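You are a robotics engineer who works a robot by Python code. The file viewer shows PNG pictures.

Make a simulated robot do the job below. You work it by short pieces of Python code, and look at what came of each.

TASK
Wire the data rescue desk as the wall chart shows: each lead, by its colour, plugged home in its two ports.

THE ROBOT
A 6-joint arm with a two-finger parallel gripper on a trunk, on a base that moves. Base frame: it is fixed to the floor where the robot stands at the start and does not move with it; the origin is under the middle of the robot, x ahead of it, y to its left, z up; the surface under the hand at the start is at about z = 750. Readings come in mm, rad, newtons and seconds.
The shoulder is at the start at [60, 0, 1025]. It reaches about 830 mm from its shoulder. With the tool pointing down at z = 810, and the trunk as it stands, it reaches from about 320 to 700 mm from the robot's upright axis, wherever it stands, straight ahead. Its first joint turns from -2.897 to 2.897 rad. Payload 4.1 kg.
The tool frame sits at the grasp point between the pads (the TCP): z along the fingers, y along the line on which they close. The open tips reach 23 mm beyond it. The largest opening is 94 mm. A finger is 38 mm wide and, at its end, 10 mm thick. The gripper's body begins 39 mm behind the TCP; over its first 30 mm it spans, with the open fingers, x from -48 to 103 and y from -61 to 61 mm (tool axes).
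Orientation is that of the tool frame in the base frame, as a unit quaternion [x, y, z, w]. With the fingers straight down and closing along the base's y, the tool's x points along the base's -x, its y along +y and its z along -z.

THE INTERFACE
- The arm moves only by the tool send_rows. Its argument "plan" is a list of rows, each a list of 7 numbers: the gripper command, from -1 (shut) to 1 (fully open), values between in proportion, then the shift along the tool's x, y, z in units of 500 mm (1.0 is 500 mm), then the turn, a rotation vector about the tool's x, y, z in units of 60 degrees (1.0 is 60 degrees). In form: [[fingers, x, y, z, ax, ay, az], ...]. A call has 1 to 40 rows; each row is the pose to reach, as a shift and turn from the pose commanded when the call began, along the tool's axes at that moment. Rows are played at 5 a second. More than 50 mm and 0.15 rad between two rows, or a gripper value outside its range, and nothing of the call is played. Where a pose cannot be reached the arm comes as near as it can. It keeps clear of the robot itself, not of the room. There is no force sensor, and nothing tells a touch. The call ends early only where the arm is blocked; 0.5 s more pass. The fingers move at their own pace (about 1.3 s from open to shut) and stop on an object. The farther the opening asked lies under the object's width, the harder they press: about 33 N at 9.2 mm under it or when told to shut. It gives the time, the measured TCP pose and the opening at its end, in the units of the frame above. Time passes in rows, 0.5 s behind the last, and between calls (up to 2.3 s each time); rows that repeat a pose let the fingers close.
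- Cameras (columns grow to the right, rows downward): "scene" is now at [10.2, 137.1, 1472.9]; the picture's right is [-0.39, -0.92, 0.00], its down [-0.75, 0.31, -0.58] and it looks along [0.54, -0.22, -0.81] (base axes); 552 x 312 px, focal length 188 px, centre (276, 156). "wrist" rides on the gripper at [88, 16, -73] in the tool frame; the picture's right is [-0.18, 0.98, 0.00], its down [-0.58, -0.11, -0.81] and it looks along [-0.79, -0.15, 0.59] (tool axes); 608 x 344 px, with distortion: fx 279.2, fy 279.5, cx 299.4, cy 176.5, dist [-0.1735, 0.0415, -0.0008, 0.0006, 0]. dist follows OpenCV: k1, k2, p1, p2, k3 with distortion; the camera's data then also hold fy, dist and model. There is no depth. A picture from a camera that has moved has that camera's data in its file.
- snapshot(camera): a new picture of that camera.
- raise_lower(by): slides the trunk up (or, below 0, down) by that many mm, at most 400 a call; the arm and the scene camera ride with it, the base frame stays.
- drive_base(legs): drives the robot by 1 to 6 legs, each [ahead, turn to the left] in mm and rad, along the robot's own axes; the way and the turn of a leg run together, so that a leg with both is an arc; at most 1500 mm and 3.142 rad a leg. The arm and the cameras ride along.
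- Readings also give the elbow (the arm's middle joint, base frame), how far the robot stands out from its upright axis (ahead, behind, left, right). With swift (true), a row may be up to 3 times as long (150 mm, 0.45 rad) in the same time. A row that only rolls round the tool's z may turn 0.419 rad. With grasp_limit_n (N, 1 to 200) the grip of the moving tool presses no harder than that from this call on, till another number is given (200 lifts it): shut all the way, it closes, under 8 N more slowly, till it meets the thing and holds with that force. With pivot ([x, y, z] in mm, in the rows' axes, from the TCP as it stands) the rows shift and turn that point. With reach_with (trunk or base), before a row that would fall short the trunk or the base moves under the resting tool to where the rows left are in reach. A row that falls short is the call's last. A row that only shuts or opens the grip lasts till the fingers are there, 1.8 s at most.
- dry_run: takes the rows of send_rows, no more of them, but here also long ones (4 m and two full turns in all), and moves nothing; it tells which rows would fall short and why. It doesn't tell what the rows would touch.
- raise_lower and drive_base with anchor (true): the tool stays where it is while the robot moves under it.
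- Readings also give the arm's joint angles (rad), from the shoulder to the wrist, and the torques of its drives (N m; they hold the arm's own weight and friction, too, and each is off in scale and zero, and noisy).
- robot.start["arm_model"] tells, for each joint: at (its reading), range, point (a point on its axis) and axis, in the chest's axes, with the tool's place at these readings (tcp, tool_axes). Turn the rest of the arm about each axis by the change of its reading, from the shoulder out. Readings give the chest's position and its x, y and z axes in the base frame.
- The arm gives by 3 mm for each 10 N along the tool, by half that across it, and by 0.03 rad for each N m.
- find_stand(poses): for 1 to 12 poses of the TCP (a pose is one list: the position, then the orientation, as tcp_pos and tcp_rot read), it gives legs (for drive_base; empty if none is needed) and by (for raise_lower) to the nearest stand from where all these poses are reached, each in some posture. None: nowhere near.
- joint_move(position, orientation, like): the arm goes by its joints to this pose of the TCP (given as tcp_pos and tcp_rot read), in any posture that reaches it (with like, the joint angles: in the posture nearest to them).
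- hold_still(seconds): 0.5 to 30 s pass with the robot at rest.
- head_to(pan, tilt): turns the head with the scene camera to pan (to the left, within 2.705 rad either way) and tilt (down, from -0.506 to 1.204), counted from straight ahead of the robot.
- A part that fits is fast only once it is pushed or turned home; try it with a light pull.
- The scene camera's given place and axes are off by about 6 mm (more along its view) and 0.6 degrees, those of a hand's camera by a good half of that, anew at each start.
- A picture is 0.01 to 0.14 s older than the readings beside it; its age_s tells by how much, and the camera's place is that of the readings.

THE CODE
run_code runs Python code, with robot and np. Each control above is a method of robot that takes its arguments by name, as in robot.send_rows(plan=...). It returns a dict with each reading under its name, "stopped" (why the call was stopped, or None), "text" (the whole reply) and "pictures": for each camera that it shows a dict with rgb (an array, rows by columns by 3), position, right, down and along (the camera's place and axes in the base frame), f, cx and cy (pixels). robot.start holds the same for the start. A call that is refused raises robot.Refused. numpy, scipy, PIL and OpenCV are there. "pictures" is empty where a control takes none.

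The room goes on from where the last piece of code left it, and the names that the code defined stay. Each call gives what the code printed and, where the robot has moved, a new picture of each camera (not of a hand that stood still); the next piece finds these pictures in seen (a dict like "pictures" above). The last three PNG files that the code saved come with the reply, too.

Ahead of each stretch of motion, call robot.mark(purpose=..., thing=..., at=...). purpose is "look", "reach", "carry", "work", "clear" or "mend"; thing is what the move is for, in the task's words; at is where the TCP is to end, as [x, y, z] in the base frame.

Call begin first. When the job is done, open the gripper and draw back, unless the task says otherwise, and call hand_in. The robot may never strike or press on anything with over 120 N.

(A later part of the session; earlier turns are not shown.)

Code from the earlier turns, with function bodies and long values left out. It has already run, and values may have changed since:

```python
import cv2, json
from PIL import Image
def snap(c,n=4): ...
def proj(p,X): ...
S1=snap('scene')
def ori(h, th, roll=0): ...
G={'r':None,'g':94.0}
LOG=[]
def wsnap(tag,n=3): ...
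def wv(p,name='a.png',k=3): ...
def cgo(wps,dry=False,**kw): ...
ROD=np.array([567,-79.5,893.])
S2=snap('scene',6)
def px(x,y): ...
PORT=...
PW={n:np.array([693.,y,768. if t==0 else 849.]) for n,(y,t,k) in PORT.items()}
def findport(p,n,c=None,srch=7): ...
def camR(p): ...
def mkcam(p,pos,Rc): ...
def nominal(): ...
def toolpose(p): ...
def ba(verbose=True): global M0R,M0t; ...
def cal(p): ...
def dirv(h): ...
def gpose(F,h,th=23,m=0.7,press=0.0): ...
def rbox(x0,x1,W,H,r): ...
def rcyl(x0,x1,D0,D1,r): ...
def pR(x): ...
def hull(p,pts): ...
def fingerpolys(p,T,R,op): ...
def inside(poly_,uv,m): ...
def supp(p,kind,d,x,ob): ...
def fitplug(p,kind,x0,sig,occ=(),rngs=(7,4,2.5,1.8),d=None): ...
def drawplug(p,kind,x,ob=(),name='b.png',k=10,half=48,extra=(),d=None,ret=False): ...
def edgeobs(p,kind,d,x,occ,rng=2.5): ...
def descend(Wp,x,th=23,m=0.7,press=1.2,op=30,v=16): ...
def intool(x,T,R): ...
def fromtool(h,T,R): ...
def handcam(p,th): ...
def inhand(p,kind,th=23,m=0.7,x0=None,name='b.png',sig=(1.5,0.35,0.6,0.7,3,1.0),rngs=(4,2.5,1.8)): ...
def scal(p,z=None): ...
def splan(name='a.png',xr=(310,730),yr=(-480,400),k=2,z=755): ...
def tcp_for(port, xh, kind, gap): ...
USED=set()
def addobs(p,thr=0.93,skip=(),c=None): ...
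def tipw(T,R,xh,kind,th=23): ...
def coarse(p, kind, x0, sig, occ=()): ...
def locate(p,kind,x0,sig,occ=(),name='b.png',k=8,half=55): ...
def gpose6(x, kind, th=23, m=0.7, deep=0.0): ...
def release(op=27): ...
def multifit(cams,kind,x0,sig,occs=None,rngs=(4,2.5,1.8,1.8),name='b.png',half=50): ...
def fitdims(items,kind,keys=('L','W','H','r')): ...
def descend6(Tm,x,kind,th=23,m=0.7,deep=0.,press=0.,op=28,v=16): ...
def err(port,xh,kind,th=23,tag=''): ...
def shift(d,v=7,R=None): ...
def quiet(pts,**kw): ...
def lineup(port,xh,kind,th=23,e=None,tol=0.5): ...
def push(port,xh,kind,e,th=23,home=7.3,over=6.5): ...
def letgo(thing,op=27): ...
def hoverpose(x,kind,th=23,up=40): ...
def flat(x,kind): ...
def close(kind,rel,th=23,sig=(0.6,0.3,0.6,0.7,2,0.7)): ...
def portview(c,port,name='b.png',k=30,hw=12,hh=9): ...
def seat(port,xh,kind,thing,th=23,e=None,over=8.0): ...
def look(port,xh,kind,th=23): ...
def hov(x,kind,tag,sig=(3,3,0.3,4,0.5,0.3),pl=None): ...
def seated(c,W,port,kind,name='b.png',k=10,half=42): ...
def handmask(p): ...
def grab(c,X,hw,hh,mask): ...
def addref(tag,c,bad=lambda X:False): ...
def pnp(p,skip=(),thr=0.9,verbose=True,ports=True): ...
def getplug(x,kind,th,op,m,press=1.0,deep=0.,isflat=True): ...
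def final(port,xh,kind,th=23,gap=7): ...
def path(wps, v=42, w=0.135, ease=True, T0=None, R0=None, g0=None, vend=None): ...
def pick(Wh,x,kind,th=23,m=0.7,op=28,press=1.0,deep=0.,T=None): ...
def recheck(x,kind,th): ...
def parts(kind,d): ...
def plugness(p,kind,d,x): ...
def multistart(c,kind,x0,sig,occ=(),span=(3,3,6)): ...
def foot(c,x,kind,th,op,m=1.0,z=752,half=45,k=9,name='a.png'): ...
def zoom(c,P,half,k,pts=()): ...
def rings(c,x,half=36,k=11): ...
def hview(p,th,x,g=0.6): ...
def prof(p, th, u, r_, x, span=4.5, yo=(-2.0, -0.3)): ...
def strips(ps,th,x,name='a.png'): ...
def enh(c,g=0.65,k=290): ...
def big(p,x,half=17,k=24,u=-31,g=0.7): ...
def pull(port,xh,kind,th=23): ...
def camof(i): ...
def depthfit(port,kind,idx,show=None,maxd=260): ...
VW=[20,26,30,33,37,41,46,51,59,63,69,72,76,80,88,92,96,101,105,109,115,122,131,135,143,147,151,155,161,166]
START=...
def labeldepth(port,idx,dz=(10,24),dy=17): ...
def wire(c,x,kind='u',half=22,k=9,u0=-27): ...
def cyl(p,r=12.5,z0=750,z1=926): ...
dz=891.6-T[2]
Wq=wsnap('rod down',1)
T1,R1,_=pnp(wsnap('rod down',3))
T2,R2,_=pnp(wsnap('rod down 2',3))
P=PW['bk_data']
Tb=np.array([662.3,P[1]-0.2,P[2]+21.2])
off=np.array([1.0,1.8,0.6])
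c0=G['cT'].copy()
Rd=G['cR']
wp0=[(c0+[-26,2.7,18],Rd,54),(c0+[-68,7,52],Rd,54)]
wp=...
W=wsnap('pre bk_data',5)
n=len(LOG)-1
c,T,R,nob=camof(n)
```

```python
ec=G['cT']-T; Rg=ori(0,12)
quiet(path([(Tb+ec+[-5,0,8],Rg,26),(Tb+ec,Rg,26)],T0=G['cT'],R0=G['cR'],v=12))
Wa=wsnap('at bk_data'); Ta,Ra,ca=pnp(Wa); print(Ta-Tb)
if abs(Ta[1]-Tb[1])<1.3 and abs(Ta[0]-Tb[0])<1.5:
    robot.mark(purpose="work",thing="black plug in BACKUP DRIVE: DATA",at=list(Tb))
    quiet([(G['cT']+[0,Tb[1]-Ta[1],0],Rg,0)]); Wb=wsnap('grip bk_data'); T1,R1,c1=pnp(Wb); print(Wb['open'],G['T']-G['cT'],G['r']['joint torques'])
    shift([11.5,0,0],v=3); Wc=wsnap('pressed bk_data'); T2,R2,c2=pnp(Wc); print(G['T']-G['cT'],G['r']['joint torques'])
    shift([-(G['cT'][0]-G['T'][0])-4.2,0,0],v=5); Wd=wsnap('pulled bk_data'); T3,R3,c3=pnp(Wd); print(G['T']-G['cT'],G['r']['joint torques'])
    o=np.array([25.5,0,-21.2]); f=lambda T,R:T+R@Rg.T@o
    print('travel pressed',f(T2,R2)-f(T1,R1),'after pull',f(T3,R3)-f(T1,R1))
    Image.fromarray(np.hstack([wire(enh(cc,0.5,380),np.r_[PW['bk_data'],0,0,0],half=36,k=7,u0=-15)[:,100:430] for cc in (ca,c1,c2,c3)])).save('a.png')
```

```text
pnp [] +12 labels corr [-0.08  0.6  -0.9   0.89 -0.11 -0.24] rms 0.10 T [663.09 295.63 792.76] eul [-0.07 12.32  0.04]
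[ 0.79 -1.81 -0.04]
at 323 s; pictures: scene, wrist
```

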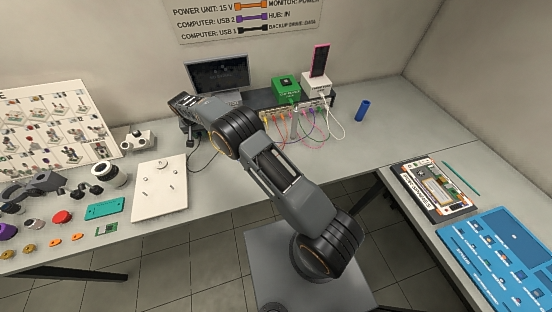

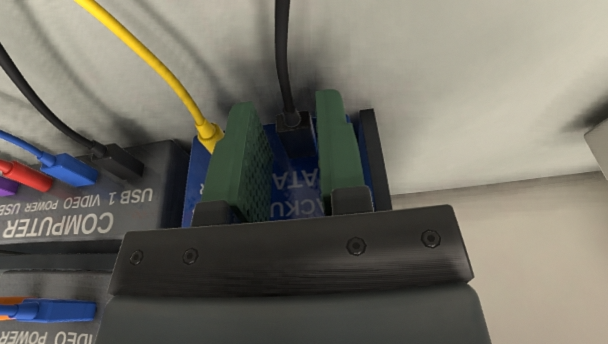

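```python
robot.mark(purpose="work",thing="black plug in BACKUP DRIVE: DATA",at=list(Tb))
cc_=G['cT']+[-0.6,Tb[1]-Ta[1],0]
quiet([(cc_,Rg,26),(cc_,Rg,0)]); Wb=wsnap('grip bk_data'); T1,R1,c1=pnp(Wb); print(Wb['open'],G['T']-G['cT'],G['r']['joint torques'])
shift([11.5,0,0],v=3); Wc=wsnap('pressed bk_data'); T2,R2,c2=pnp(Wc); print(G['T']-G['cT'],G['r']['joint torques'])
shift([-(G['cT'][0]-G['T'][0])-4.2,0,0],v=5); Wd=wsnap('pulled bk_data'); T3,R3,c3=pnp(Wd); print(G['T']-G['cT'],G['r']['joint torques'])
o=np.array([25.5,0,-21.2]); f=lambda T,R:T+R@Rg.T@o
print('travel pressed',f(T2,R2)-f(T1,R1),'after pull',f(T3,R3)-f(T1,R1))
Image.fromarray(np.hstack([wire(enh(cc,0.5,380),np.r_[PW['bk_data'],0,0,0],half=36,k=7,u0=-15)[:,100:430] for cc in (ca,c1,c2,c3)])).save('a.png')
Image.fromarray(np.hstack([rings(enh(cc),np.r_[PW['bk_pow'],0,0,0],half=36,k=9) for cc in (c1,c3)])).save('b.png')
```

```text
pnp [] +12 labels corr [ 0.08  0.39 -0.03  0.75 -0.24 -0.36] rms 0.09 T [662.63 297.52 792.47] eul [-0.1  12.31 -0.03]
14.8 [0.36 0.8  0.11] [-0.83, -31.22, -0.14, -5.41, 0.01, -0.46, -0.02]
pnp [] +11 labels corr [ 0.19 -0.35  0.29  0.49 -0.21  0.54] rms 0.11 T [663.63 298.26 793.42] eul [-0.19 10.73 -0.46]
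[-10.24   2.4    1.01] [7.89, -36.6, -0.24, -9.93, -2.29, -7.15, -0.16]
pnp [] +12 labels corr [-0.03  0.71 -0.71  0.47 -0.13 -0.13] rms 0.10 T [663.16 297.62 792.39] eul [-0.23 12.65  0.06]
[3.   0.8  0.71] [-5.13, -31.35, -0.26, -3.93, 0.83, 0.93, -0.01]
travel pressed [0.41 0.53 0.24] after pull [0.66 0.06 0.07]
at 326 s; pictures: scene, wrist, a.png, b.png
```

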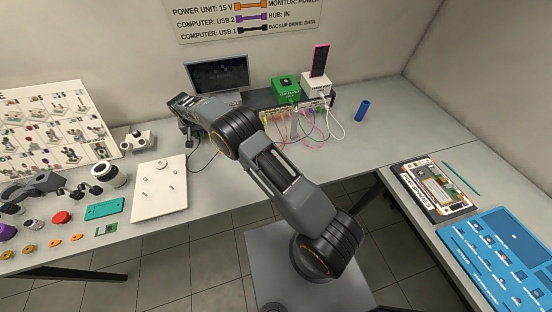

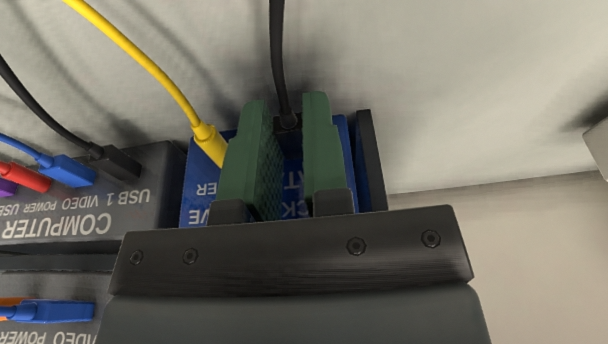

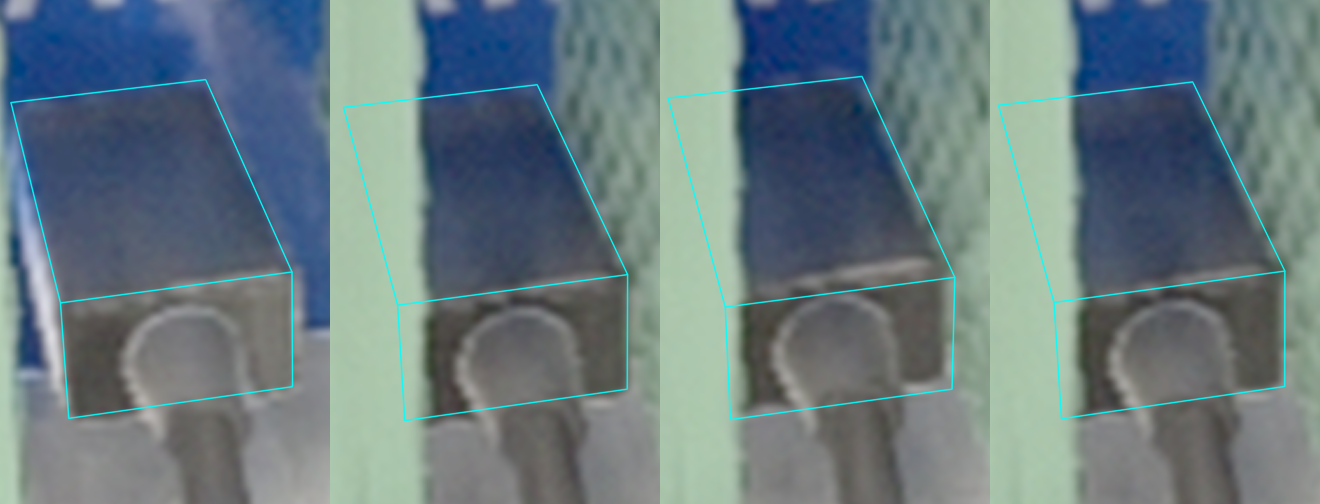

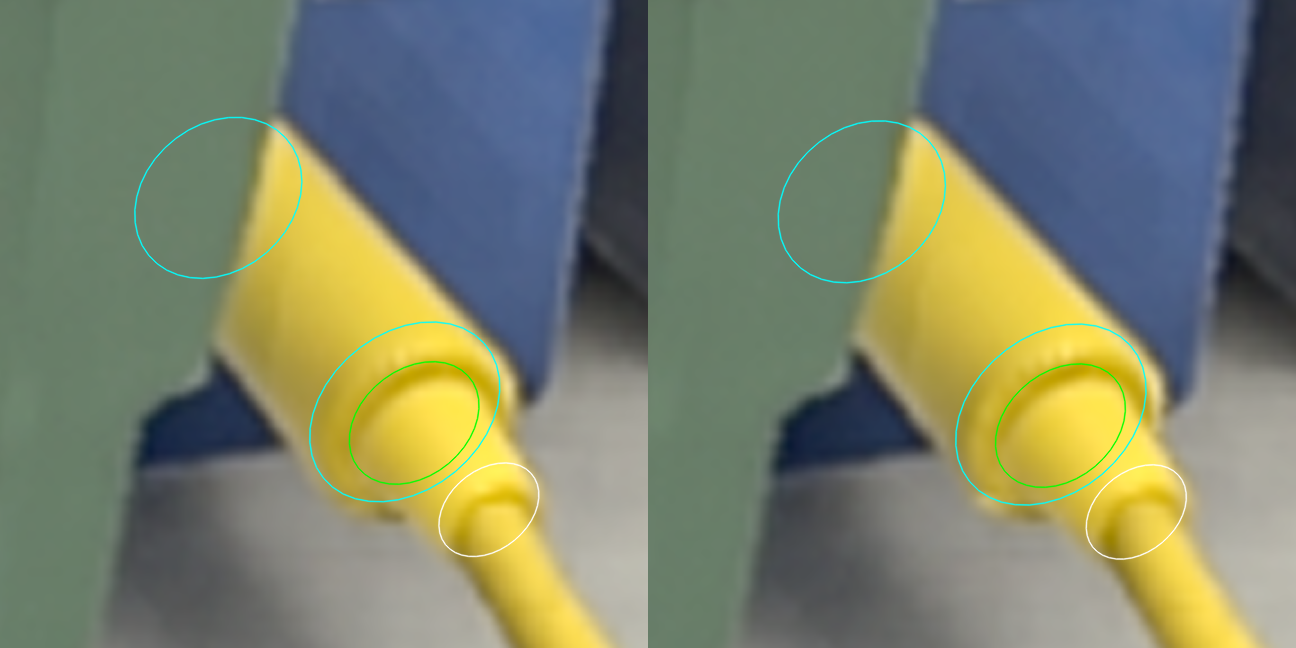

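```python
for i in range(168,len(LOG)): print(i,LOG[i]['tag'],end=' | ')
print()
tagi=lambda t:[i for i,p in enumerate(LOG) if p['tag']==t]
NEW=tagi('standoff chip')+tagi('pulled chip')+tagi('standoff h_out1')+tagi('released h_out1')+tagi('standoff dock')+tagi('released dock')+tagi('rod above')+tagi('rod down 2')+tagi('rod released')+tagi('pre bk_data')+tagi('at bk_data')+tagi('pulled bk_data')[-1:]
START.update(chip=tagi('released chip')[0],h_out1=tagi('released h_out1')[0],dock=tagi('released dock')[0])
for q,s0 in START.items():
    if q!='bk_data': depthfit(q,PORT[q][2],[i for i in VW+NEW if i>=s0],maxd=330,show={'p12':'a.png','m_pow':'b.png','m_vid':'c.png'}.get(q))
```

```text
168 down | 169 down | 170 grip | 171 standoff chip | 172 lined chip | 173 pushed chip | 174 pulled chip | 175 released chip | 176 hover green R | 177 down | 178 grip | 179 standoff h_out1 | 180 lined h_out1 | 181 lined h_out1 | 182 lined h_out1 | 183 check h_out1 | 184 entered h_out1 | 185 pushed h_out1 | 186 pulled h_out1 | 187 released h_out1 | 188 hover white L | 189 down | 190 grip | 191 standoff dock | 192 lined dock | 193 entered dock | 194 pushed dock | 195 pulled dock | 196 released dock | 197 pre rod | 198 at rod | 199 rod gripped | 200 rod above | 201 rod down | 202 rod down | 203 rod down 2 | 204 rod released | 205 pre bk_data | 206 at bk_data | 207 grip bk_data | 208 pressed bk_data | 209 pulled bk_data | 
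c_usb2   front-port [-0.21 -0.01  0.04] yaw/pitch [-0.1  0.9] dil 0.20 sd [0.05 0.05 0.04] views [37, 41, 59, 63, 69, 88, 92, 96, 101, 105, 109, 115, 122, 135, 143, 203, 204, 205]
h_in     front-port [-0.01  0.14  0.12] yaw/pitch [-0.  -0.2] dil 0.14 sd [0.06 0.06 0.04] views [59, 69, 72, 76, 80, 155, 161, 166, 171, 174, 191]
c_usb1   front-port [-0.16  0.25  0.1 ] yaw/pitch [-0.2 -0.1] dil 0.00 sd [0.07 0.05 0.06] views [46, 51, 88, 92, 96, 105, 115, 131, 205, 206, 209]
c_pow    front-port [-0.02  0.04 -0.14] yaw/pitch [0.3 1.1] dil 0.18 sd [0.08 0.05 0.06] views [59, 96, 101, 105, 109, 115, 122, 131, 135, 143, 205]
p19      front-port [0.1  0.04 0.26] yaw/pitch [0.1 0.1] dil -0.00 sd [0.09 0.05 0.04] views [69, 72, 88, 96, 101, 105, 109, 147, 155, 161, 166, 200, 203, 204]
p15      front-port [0.08 0.01 0.22] yaw/pitch [0. 0.] dil 0.12 sd [0.09 0.05 0.06] views [96, 101, 135, 143, 147, 151, 155, 161, 166, 171, 200, 203, 204]
h_out2   front-port [-0.42  0.37  0.35] yaw/pitch [-0.5 -0.7] dil 0.00 sd [0.09 0.11 0.1 ] views [147, 151, 155, 171, 174, 191, 196]
c_vid    front-port [-0.21  0.17 -0.07] yaw/pitch [-0.1 -0.6] dil 0.30 sd [0.06 0.07 0.05] views [96, 105, 109, 115, 122, 131, 135, 205, 206, 209]
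m_pow    front-port [-0.38  0.06 -0.16] yaw/pitch [ 0. -0.] dil 0.19 sd [0.18 0.09 0.08] views [101, 115, 131, 205]
m_vid    front-port [-0.15  0.2   0.17] yaw/pitch [0.5 1.3] dil 0.25 sd [0.11 0.15 0.06] views [109, 206, 209]
bk_pow   front-port [-0.36 -0.09  0.02] yaw/pitch [0.5 3. ] dil 0.34 sd [0.61 0.13 0.28] views [131]
p12      front-port [-0.3  -0.08 -0.01] yaw/pitch [-0.8  1.4] dil 0.22 sd [0.13 0.08 0.08] views [143, 155, 161, 166, 203, 204]
h_pow    front-port [0.01 0.28 0.15] yaw/pitch [0.7 1.1] dil 0.17 sd [0.12 0.07 0.09] views [151, 155, 161, 166, 171, 174, 191, 200, 203, 204]
p5       front-port [-0.23  0.16  0.26] yaw/pitch [0.4 3.3] dil 0.25 sd [0.32 0.1  0.18] views [166, 171, 200, 203, 204]
chip     front-port [ 0.17 -0.12 -0.07] yaw/pitch [-0.4  0.1] dil -0.06 sd [0.42 0.26 0.16] views [191, 200, 203, 204]
h_out1   front-port [ 0.08 -0.39  0.08] yaw/pitch [0.1 0.6] dil 0.08 sd [0.4  0.11 0.29] views [191, 196]
dock     front-port [ 0.95 -0.3   0.12] yaw/pitch [0.4 3.6] dil -0.47 sd [0.6  0.17 0.28] views [196]
at 326 s; pictures: b.png, c.png, a.png
```

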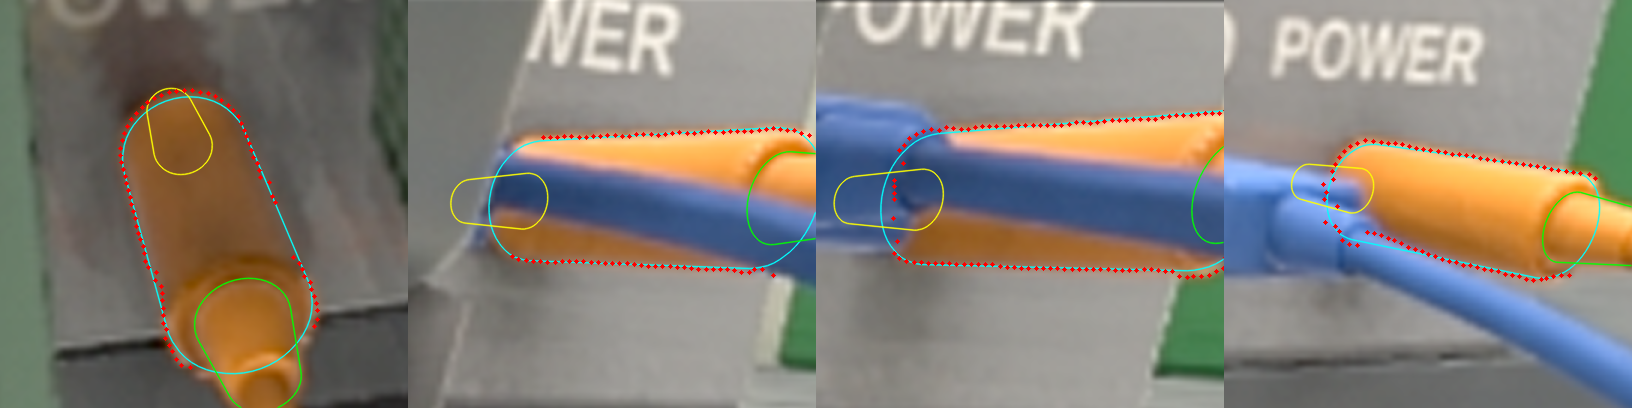

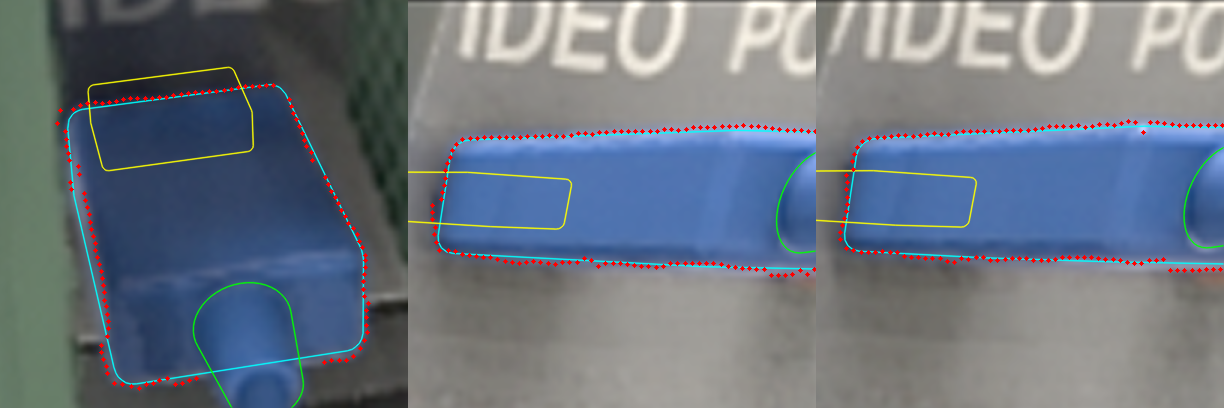

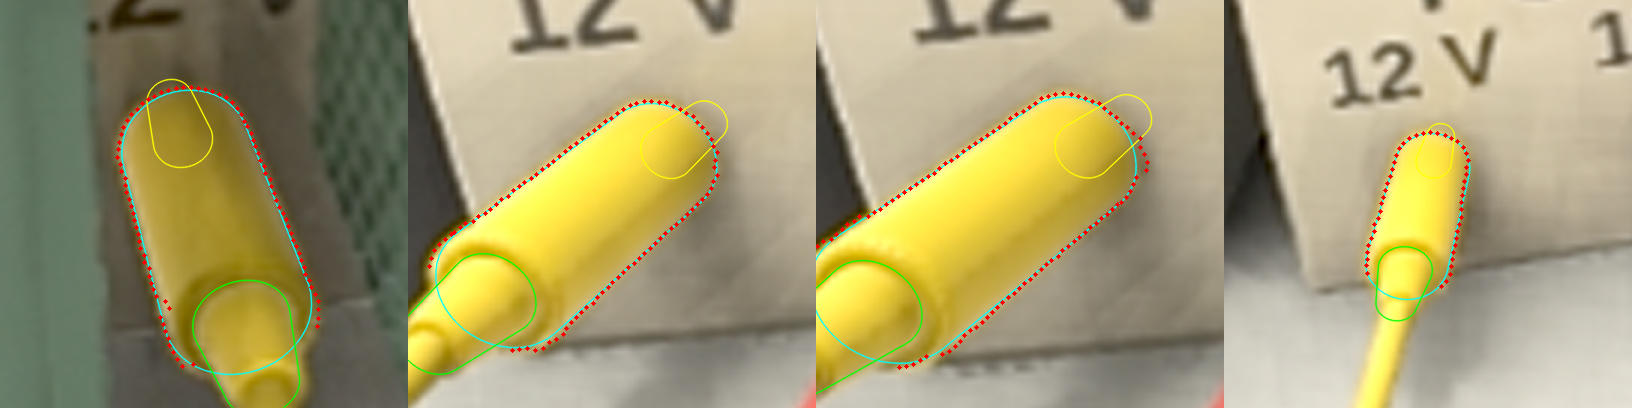

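```python
robot.mark(purpose="clear",thing="black plug in BACKUP DRIVE: DATA",at=list(G['cT']+[-10,0,22]))
quiet([(G['cT'],Rg,23)])
P=PW['bk_pow']; Ty=np.array([662.2,P[1]-0.1,P[2]+20.5]); ec=np.array([-0.6,-1.0,-0.3])
robot.mark(purpose="reach",thing="yellow plug in BACKUP DRIVE: POWER",at=list(Ty))
c0=G['cT'].copy()
quiet(path([(c0+[-5,0,20],Rg,23),((c0+Ty+ec)/2+[-9,0,26],Rg,23),(Ty+ec+[-7,0,19],Rg,23),(Ty+ec,Rg,23)],T0=c0,R0=Rg,v=13))
Wa=wsnap('at bk_pow',4); Ta,Ra,ca=pnp(Wa); print(Ta-Ty)
Image.fromarray(np.hstack([wire(enh(ca,0.55,330),np.r_[PW['bk_data'],0,0,0],half=36,k=9,u0=-15),rings(enh(ca),np.r_[PW['bk_pow'],0,0,0],half=36,k=9)])).save('a.png')
```

```text
pnp [] +12 labels corr [ 0.3   0.55 -0.01  1.23 -0.32  0.89] rms 0.13 T [662.82 258.52 792.81] eul [-0.1  12.15  0.22]
[0.62 1.7  0.71]
at 330 s; pictures: scene, wrist, a.png
```

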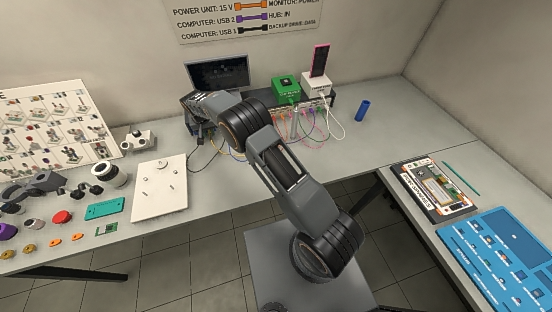

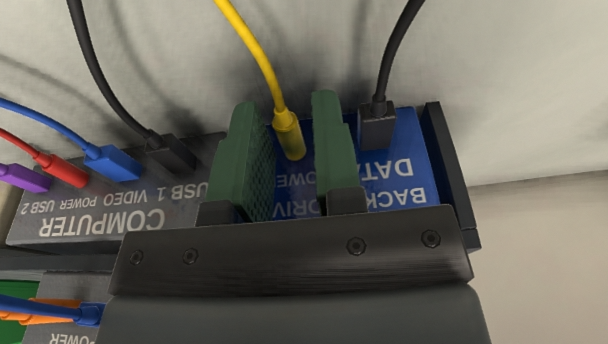

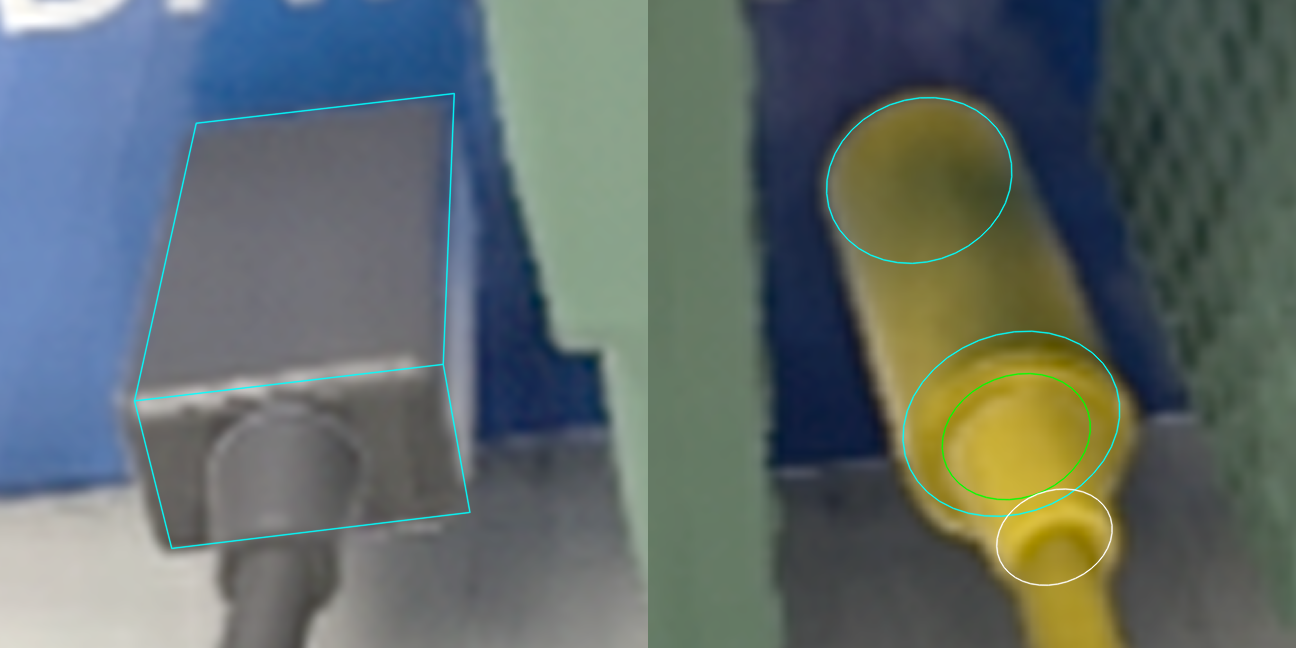

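```python
robot.mark(purpose="work",thing="yellow plug in BACKUP DRIVE: POWER",at=list(Ty))
cc_=G['cT']+[-0.5,Ty[1]-Ta[1],-0.3]
quiet([(cc_,Rg,23),(cc_,Rg,0)]); Wb=wsnap('grip bk_pow'); T1,R1,c1=pnp(Wb); print(Wb['open'],G['T']-G['cT'],G['r']['joint torques'])
shift([10.5,0,0],v=3); Wc=wsnap('pressed bk_pow'); T2,R2,c2=pnp(Wc); print(G['T']-G['cT'],G['r']['joint torques'])
shift([-(G['cT'][0]-G['T'][0])-3.8,0,0],v=5); Wd=wsnap('pulled bk_pow'); T3,R3,c3=pnp(Wd); print(G['T']-G['cT'],G['r']['joint torques'])
print('travel pressed',f(T2,R2)-f(T1,R1),'after pull',f(T3,R3)-f(T1,R1))
w0=letgo("yellow plug in BACKUP DRIVE: POWER",op=26)
We=wsnap('released bk_pow',4); T4,R4,c4=pnp(We)
Image.fromarray(np.hstack([rings(enh(cc),np.r_[PW['bk_pow'],0,0,0],half=36,k=9)[:,170:500] for cc in (ca,c1,c2,c3,c4)])).save('a.png')
```

```text
pnp [] +11 labels corr [-0.47 -0.02 -0.31  0.63 -0.18  0.1 ] rms 0.14 T [662.15 256.59 792.52] eul [-0.1  12.15  0.19]
9.8 [1.5  2.57 2.2 ] [0.09, -30.18, -0.39, -5.05, -0.17, -0.36, 0.03]
pnp [] +12 labels corr [-0.61  0.2  -0.68  0.86 -0.14  0.41] rms 0.13 T [663.38 256.64 792.78] eul [-0.12 11.01  0.  ]
[-7.6   2.57  1.9 ] [7.77, -33.28, -0.34, -8.79, -2.18, -4.95, 0.06]
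pnp [] +11 labels corr [-0.02 -0.04  0.52  1.45 -0.3   0.46] rms 0.13 T [663.12 256.43 792.17] eul [-0.07 12.19  0.34]
[ 2.9   3.07 -0.3 ] [0.25, -30.51, -0.34, -4.26, -0.27, 0.53, 0.06]
travel pressed [ 0.8  -0.03 -0.25] after pull [ 0.98 -0.09 -0.34]
pnp [] +11 labels corr [-0.56  0.4   0.7   2.24 -0.3  -0.04] rms 0.14 T [661.32 256.28 791.98] eul [-0.02 12.25 -0.18]
at 334 s; pictures: scene, wrist, a.png
```

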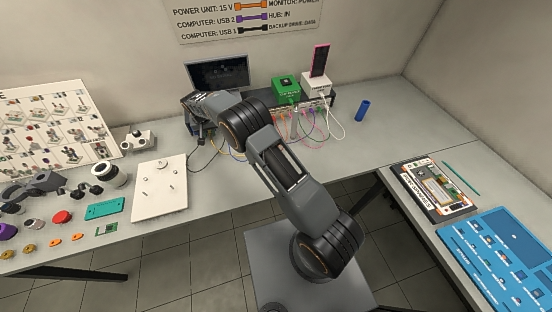

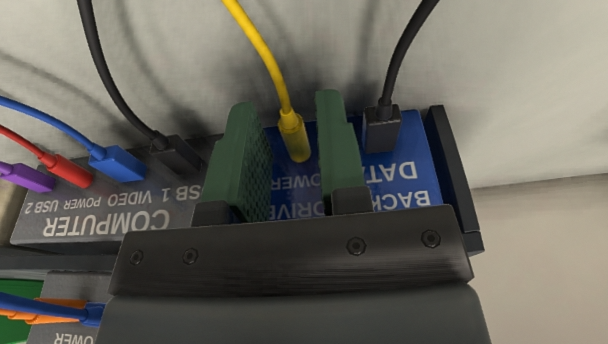

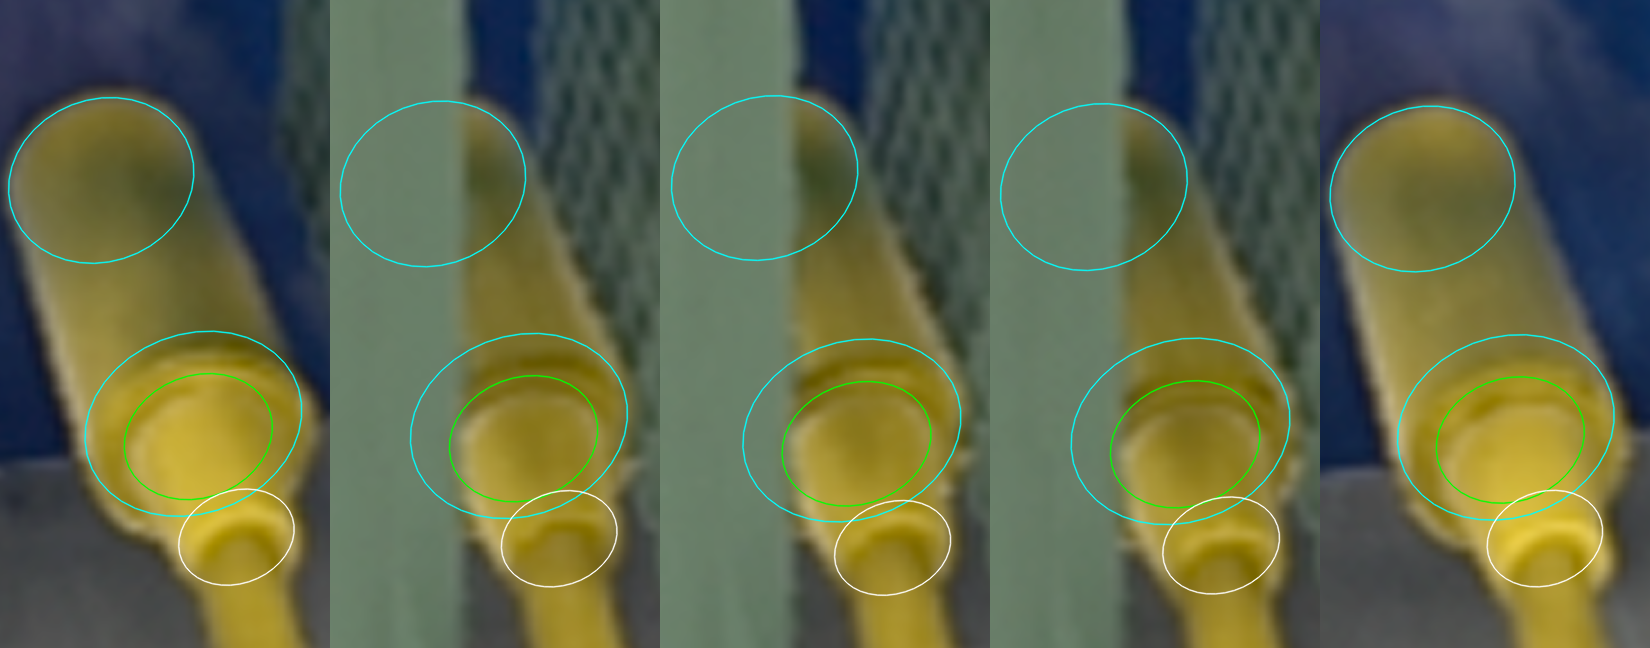

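```python
robot.mark(purpose="mend",thing="yellow plug in BACKUP DRIVE: POWER",at=[662.5,256.8,793.3])
free=G['T']-G['cT']; print('free',free,G['r']['joint torques'])
cc_=G['cT']+[0.3,0.5,-0.6]
quiet([(cc_,Rg,0)]); Wb=wsnap('grip bk_pow'); T1,R1,c1=pnp(Wb); print(Wb['open'],G['T']-G['cT'],G['r']['joint torques'])
quiet(path([(cc_+[1.5,0,3.2],Rg,0),(cc_+[6.5,0,3.2],Rg,0)],T0=cc_,R0=Rg,v=2,ease=False))
Wc=wsnap('levelled bk_pow'); T2,R2,c2=pnp(Wc); print(G['T']-G['cT'],G['r']['joint torques'])
Image.fromarray(np.hstack([rings(enh(cc),np.r_[PW['bk_pow'],0,0,0],half=36,k=9)[:,170:500] for cc in (c4,c1,c2)])).save('a.png')
```

```text
free [ 2.2   1.87 -0.5 ] [0.13, -29.55, -0.2, -5.07, -0.1, -0.18, 0.01]
pnp [] +11 labels corr [-0.65  0.34  0.75  2.48 -0.34 -0.39] rms 0.13 T [661.21 256.58 791.93] eul [ 0.03 12.19 -0.18]
9.8 [ 1.9   1.67 -0.  ] [0.49, -30.38, -0.25, -4.67, -0.19, -0.31, -0.03]
pnp [] +11 labels corr [-0.32  0.15  0.66  1.72 -0.34  0.02] rms 0.14 T [662.03 256.68 792.92] eul [-0.14 11.05 -0.08]
[-3.7   2.37 -1.9 ] [5.07, -36.05, -0.25, -8.68, -1.38, -4.24, -0.11]
at 336 s; pictures: scene, wrist, a.png
```

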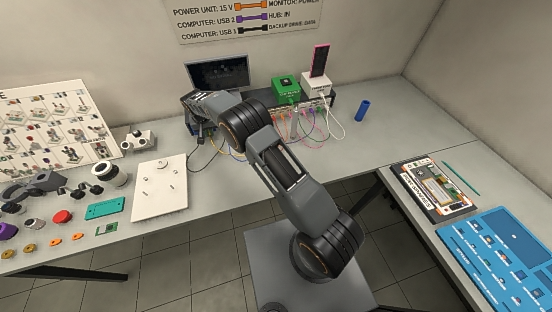

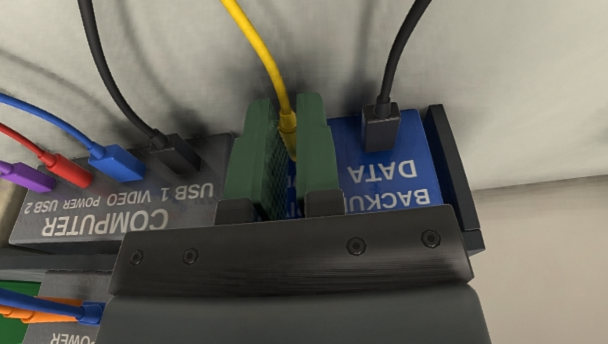

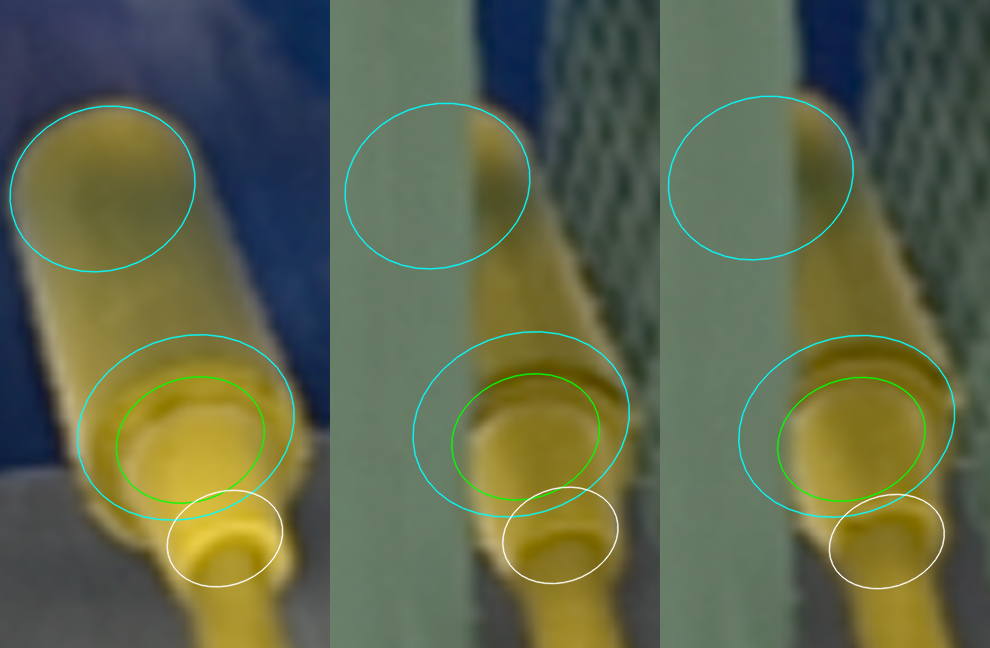

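```python
shift([-5.0,0,0.4],v=3); Wd=wsnap('eased bk_pow'); T3,R3,c3=pnp(Wd); print(G['T']-G['cT'],G['r']['joint torques'])
w0=letgo("yellow plug in BACKUP DRIVE: POWER",op=26)
We=wsnap('released bk_pow',4); T4,R4,c4=pnp(We)
Image.fromarray(np.hstack([rings(enh(cc),np.r_[PW['bk_pow'],0,0,0],half=36,k=9)[:,170:500] for cc in (c2,c3,c4)])).save('a.png')
```

```text
pnp [] +11 labels corr [-1.07 -0.06 -0.12  2.24 -0.18 -0.67] rms 0.13 T [662.05 256.5  792.95] eul [-0.02 11.66  0.14]
[ 1.3   2.17 -2.3 ] [1.64, -36.54, -0.3, -6.59, -0.81, -1.23, -0.01]
pnp [] +12 labels corr [-0.23 -0.49 -0.97  2.56 -0.18  0.12] rms 0.14 T [663.83 256.61 795.7 ] eul [-0.02 12.1   0.02]
at 338 s; pictures: scene, wrist, a.png
```

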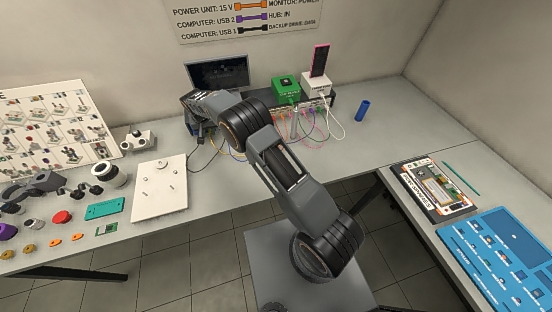

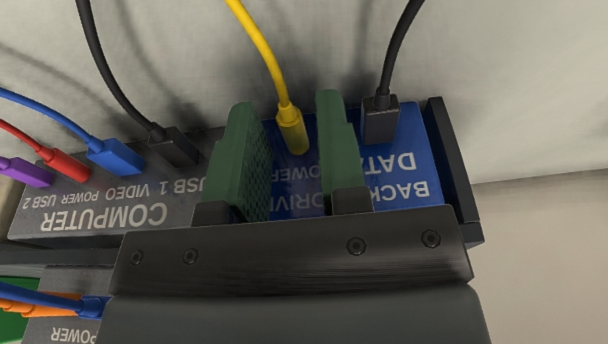

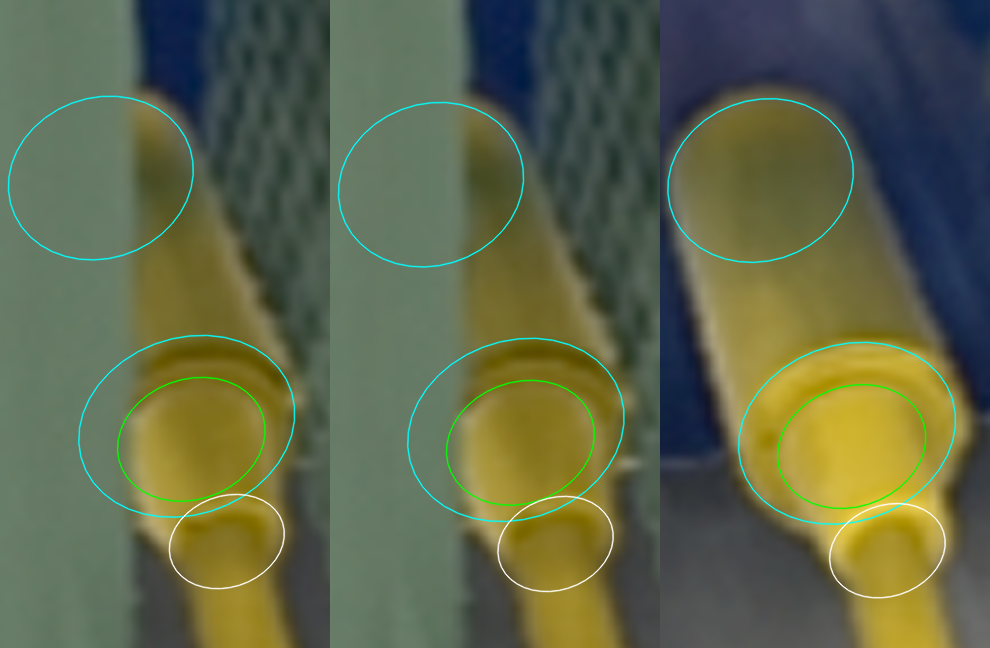

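```python
End=np.array([430,150,985.])
robot.mark(purpose="clear",thing="the wired desk",at=list(End))
wp=[w0,(np.array([595,250,880.]),ori(-4,14),26),(np.array([510,205,950.]),ori(-14,18),94.5),(End,ori(-22,20),94.5)]
cgo(wp,dry=True); cgo(wp)
W=wsnap('final',5); Image.fromarray(cv2.resize(W['rgb'][::-1,::-1],None,fx=2.6,fy=2.6,interpolation=cv2.INTER_CUBIC)).save('a.png')
S=scal(snap('scene',5)); Image.fromarray(cv2.resize(S['rgb'],None,fx=2.8,fy=2.8,interpolation=cv2.INTER_CUBIC)).save('b.png')
```

```text
every row is in reach
t 340.4 tcp [430.5, 151.5, 985.1] h/tilt/roll [-21.75  20.15   0.12] open 93.7 q [-0.559, -0.096, 0.0, 2.084, -0.344, 0.969, 1.11] chest [34.2, -0.7, 940.3] stopped None
at 340 s; pictures: scene, wrist, a.png, b.png
```

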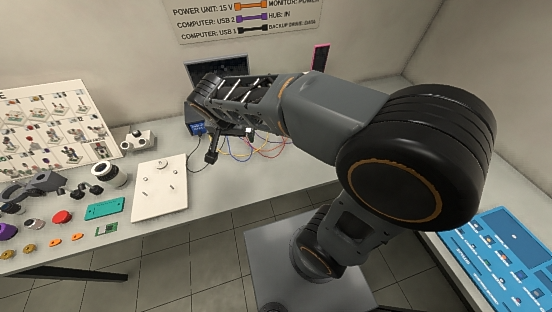

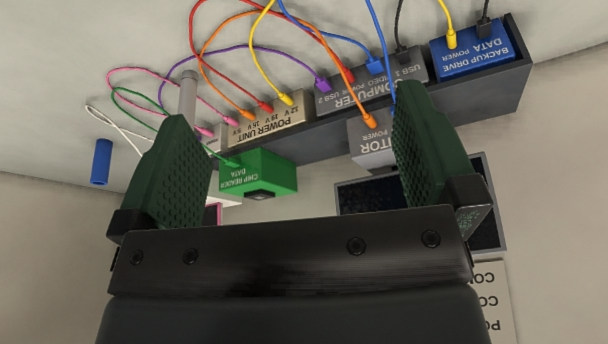

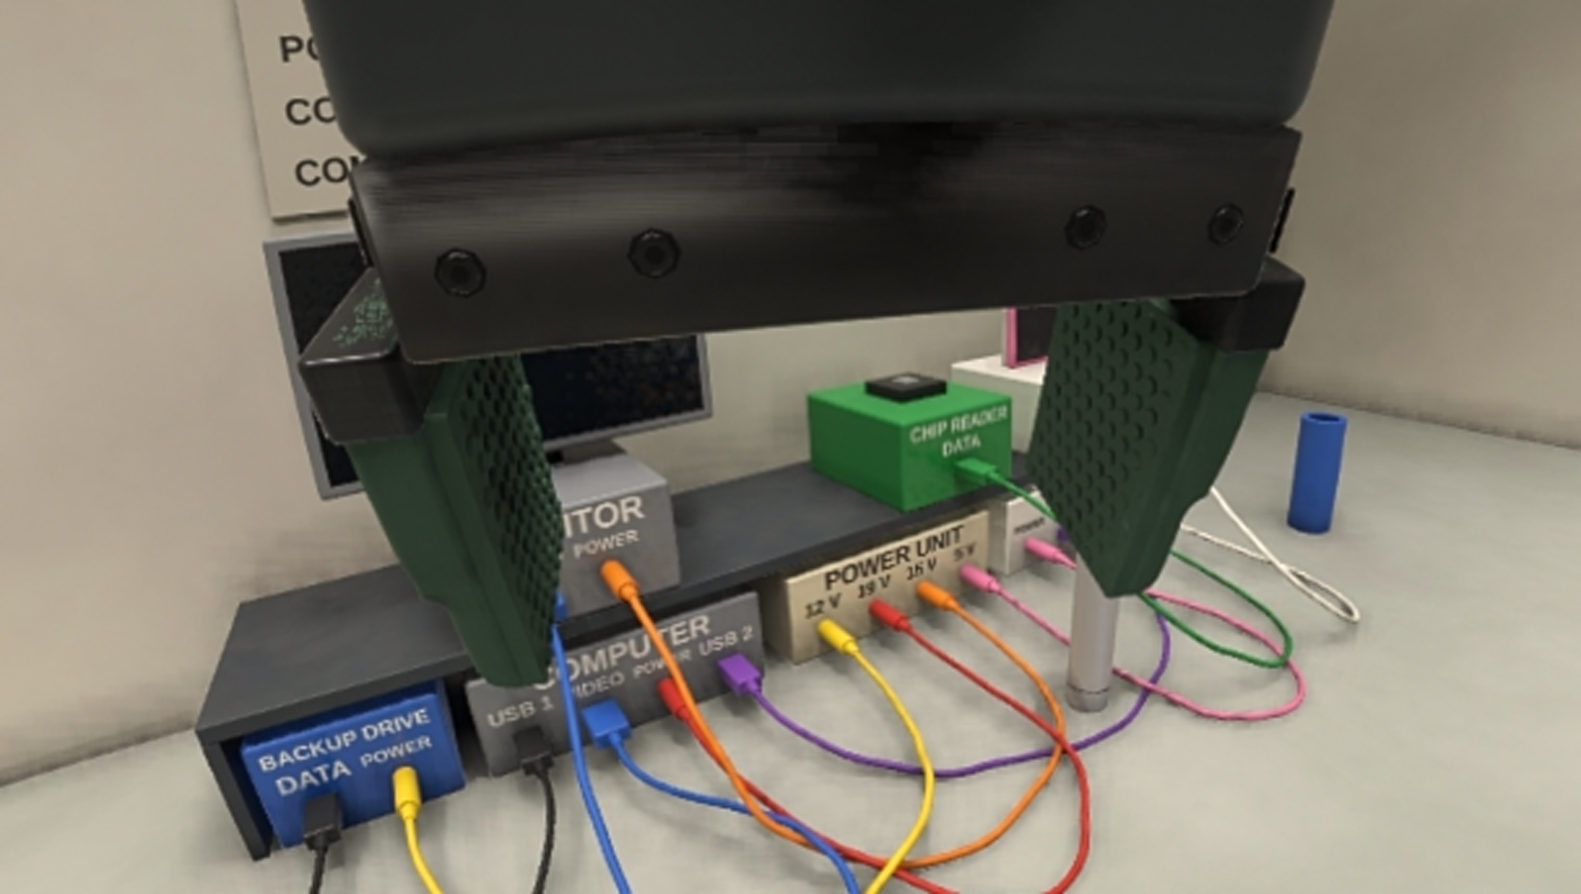

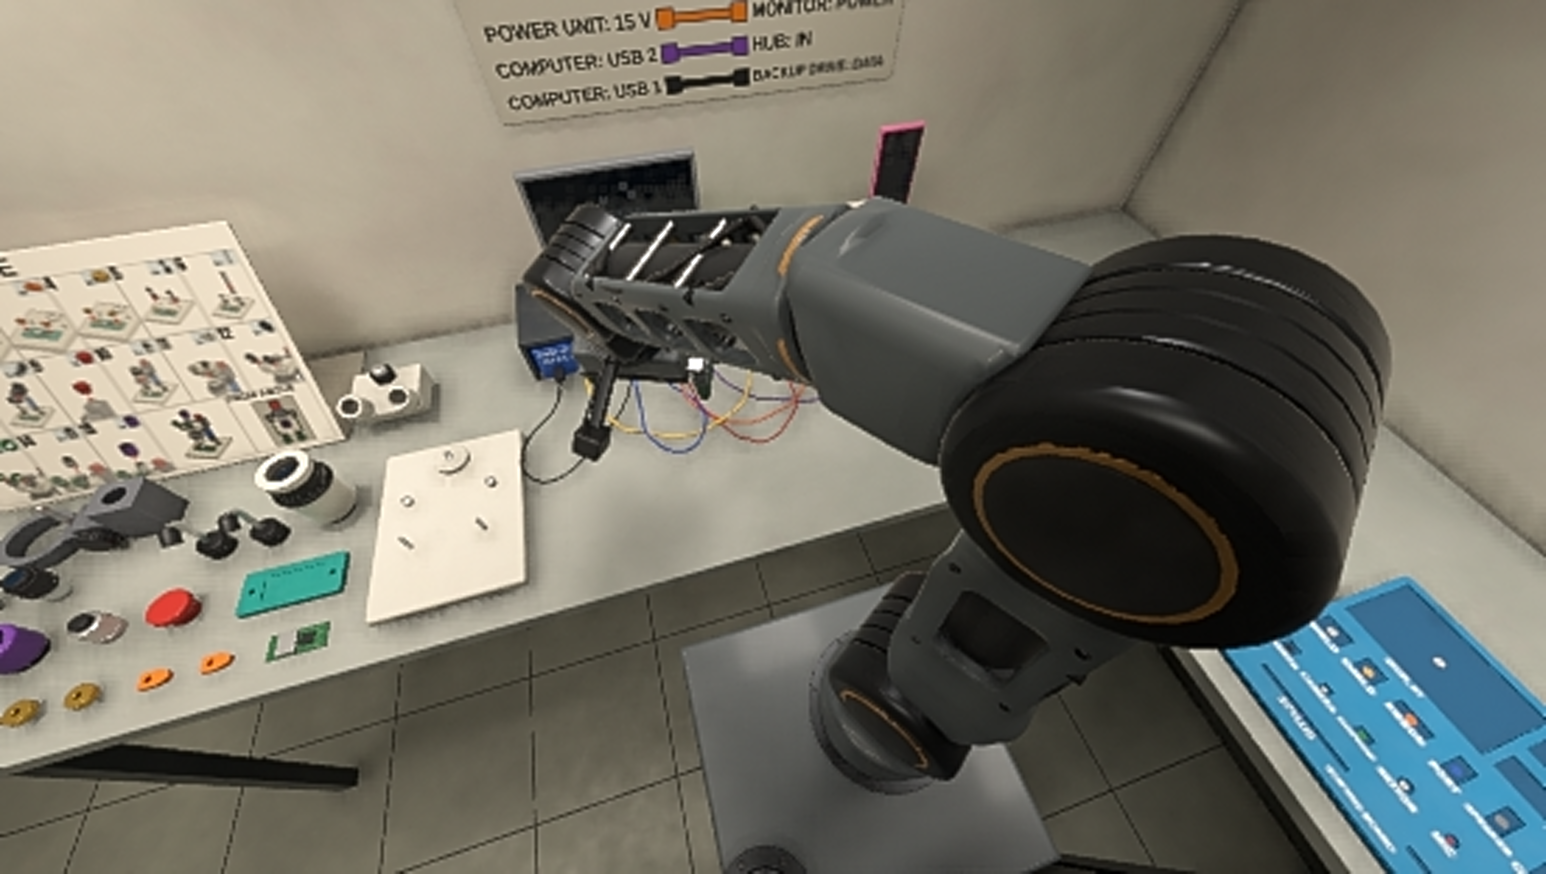

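```python
print(sorted(USED),len(USED))
c=cal(W); im=cv2.resize(c['rgb'],None,fx=4,fy=4,interpolation=cv2.INTER_CUBIC)
for q,col in [(q,(255,0,0)) for q in cyl((551,-94.5),12.5,750,750)]+[(q,(255,255,0)) for q in cyl(ROD,50,750,750)]+[(q,(255,0,0)) for q in cyl((566,-438),17,750,850)]:
    cv2.polylines(im,[(proj(c,q)*4).astype(np.int32)],False,col,1,cv2.LINE_AA)
Image.fromarray(im[100:850,250:1300][::-1,::-1]).save('a.png')
best=None
for nm,p in (('start',robot.start['pictures']['scene']),('S1',S1),('S2',S2)):
    uv=proj(p,np.array([830,-20,1330.])); print(nm,uv)
    if 60<uv[1]<250 and best is None: best=(p,uv)
if best:
    p,uv=best; x0,y0=int(uv[0]),int(uv[1]); Image.fromarray(cv2.resize(p['rgb'][max(y0-85,0):y0+85,max(x0-110,0):x0+110],None,fx=6,fy=6,interpolation=cv2.INTER_CUBIC)).save('b.png')
```

```text
['bk_data', 'bk_pow', 'c_pow', 'c_usb1', 'c_usb2', 'c_vid', 'chip', 'dock', 'h_in', 'h_out1', 'h_out2', 'h_pow', 'm_pow', 'm_vid', 'p12', 'p15', 'p19', 'p5'] 18
start [221.7  -28.58]
S1 [249.39 -28.63]
S2 [252.11 -66.87]
at 340 s; pictures: a.png
```

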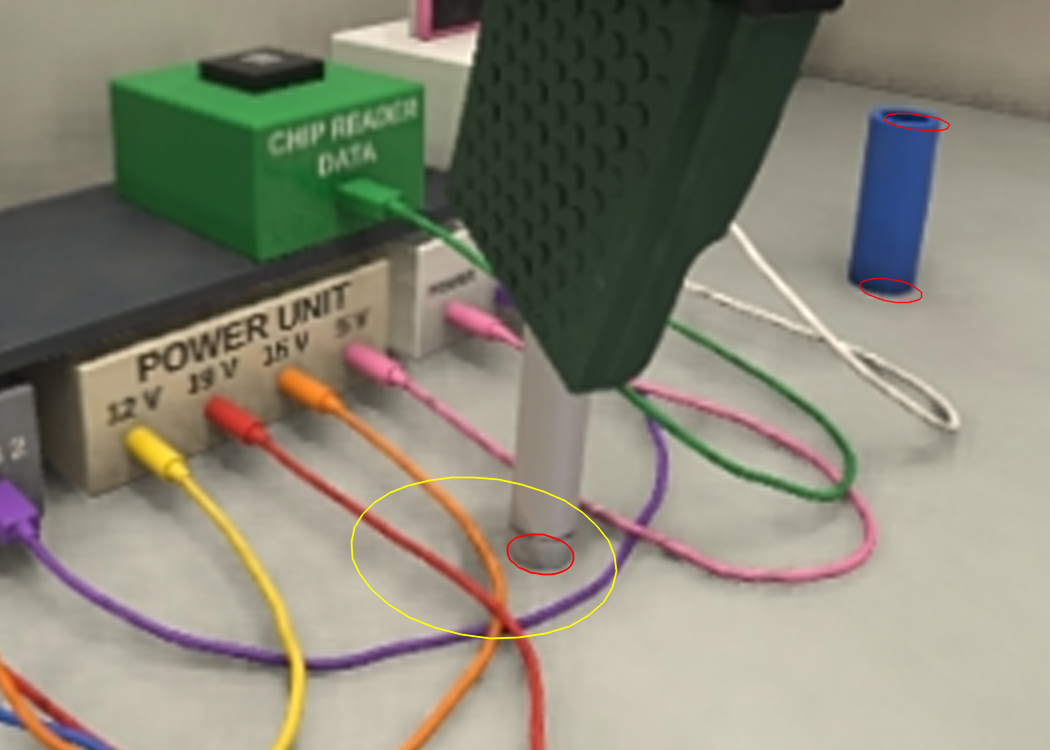

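```python
pt=(572,-441)
a=zoom(cal(LOG[0]),(pt[0],pt[1],800),36,8,cyl(pt,17,750,850))[::-1,::-1]; b=zoom(cal(W),(pt[0],pt[1],800),36,8,cyl(pt,17,750,850))[::-1,::-1]
d=zoom(cal(LOG[176]),(pt[0],pt[1],800),96,3,cyl(pt,17,750,850))[::-1,::-1]
Image.fromarray(np.hstack([a,b,d])[:, :1720]).save('a.png')
```

```text
226 118 8
65 125 8
359 68 3
at 340 s; pictures: a.png
```

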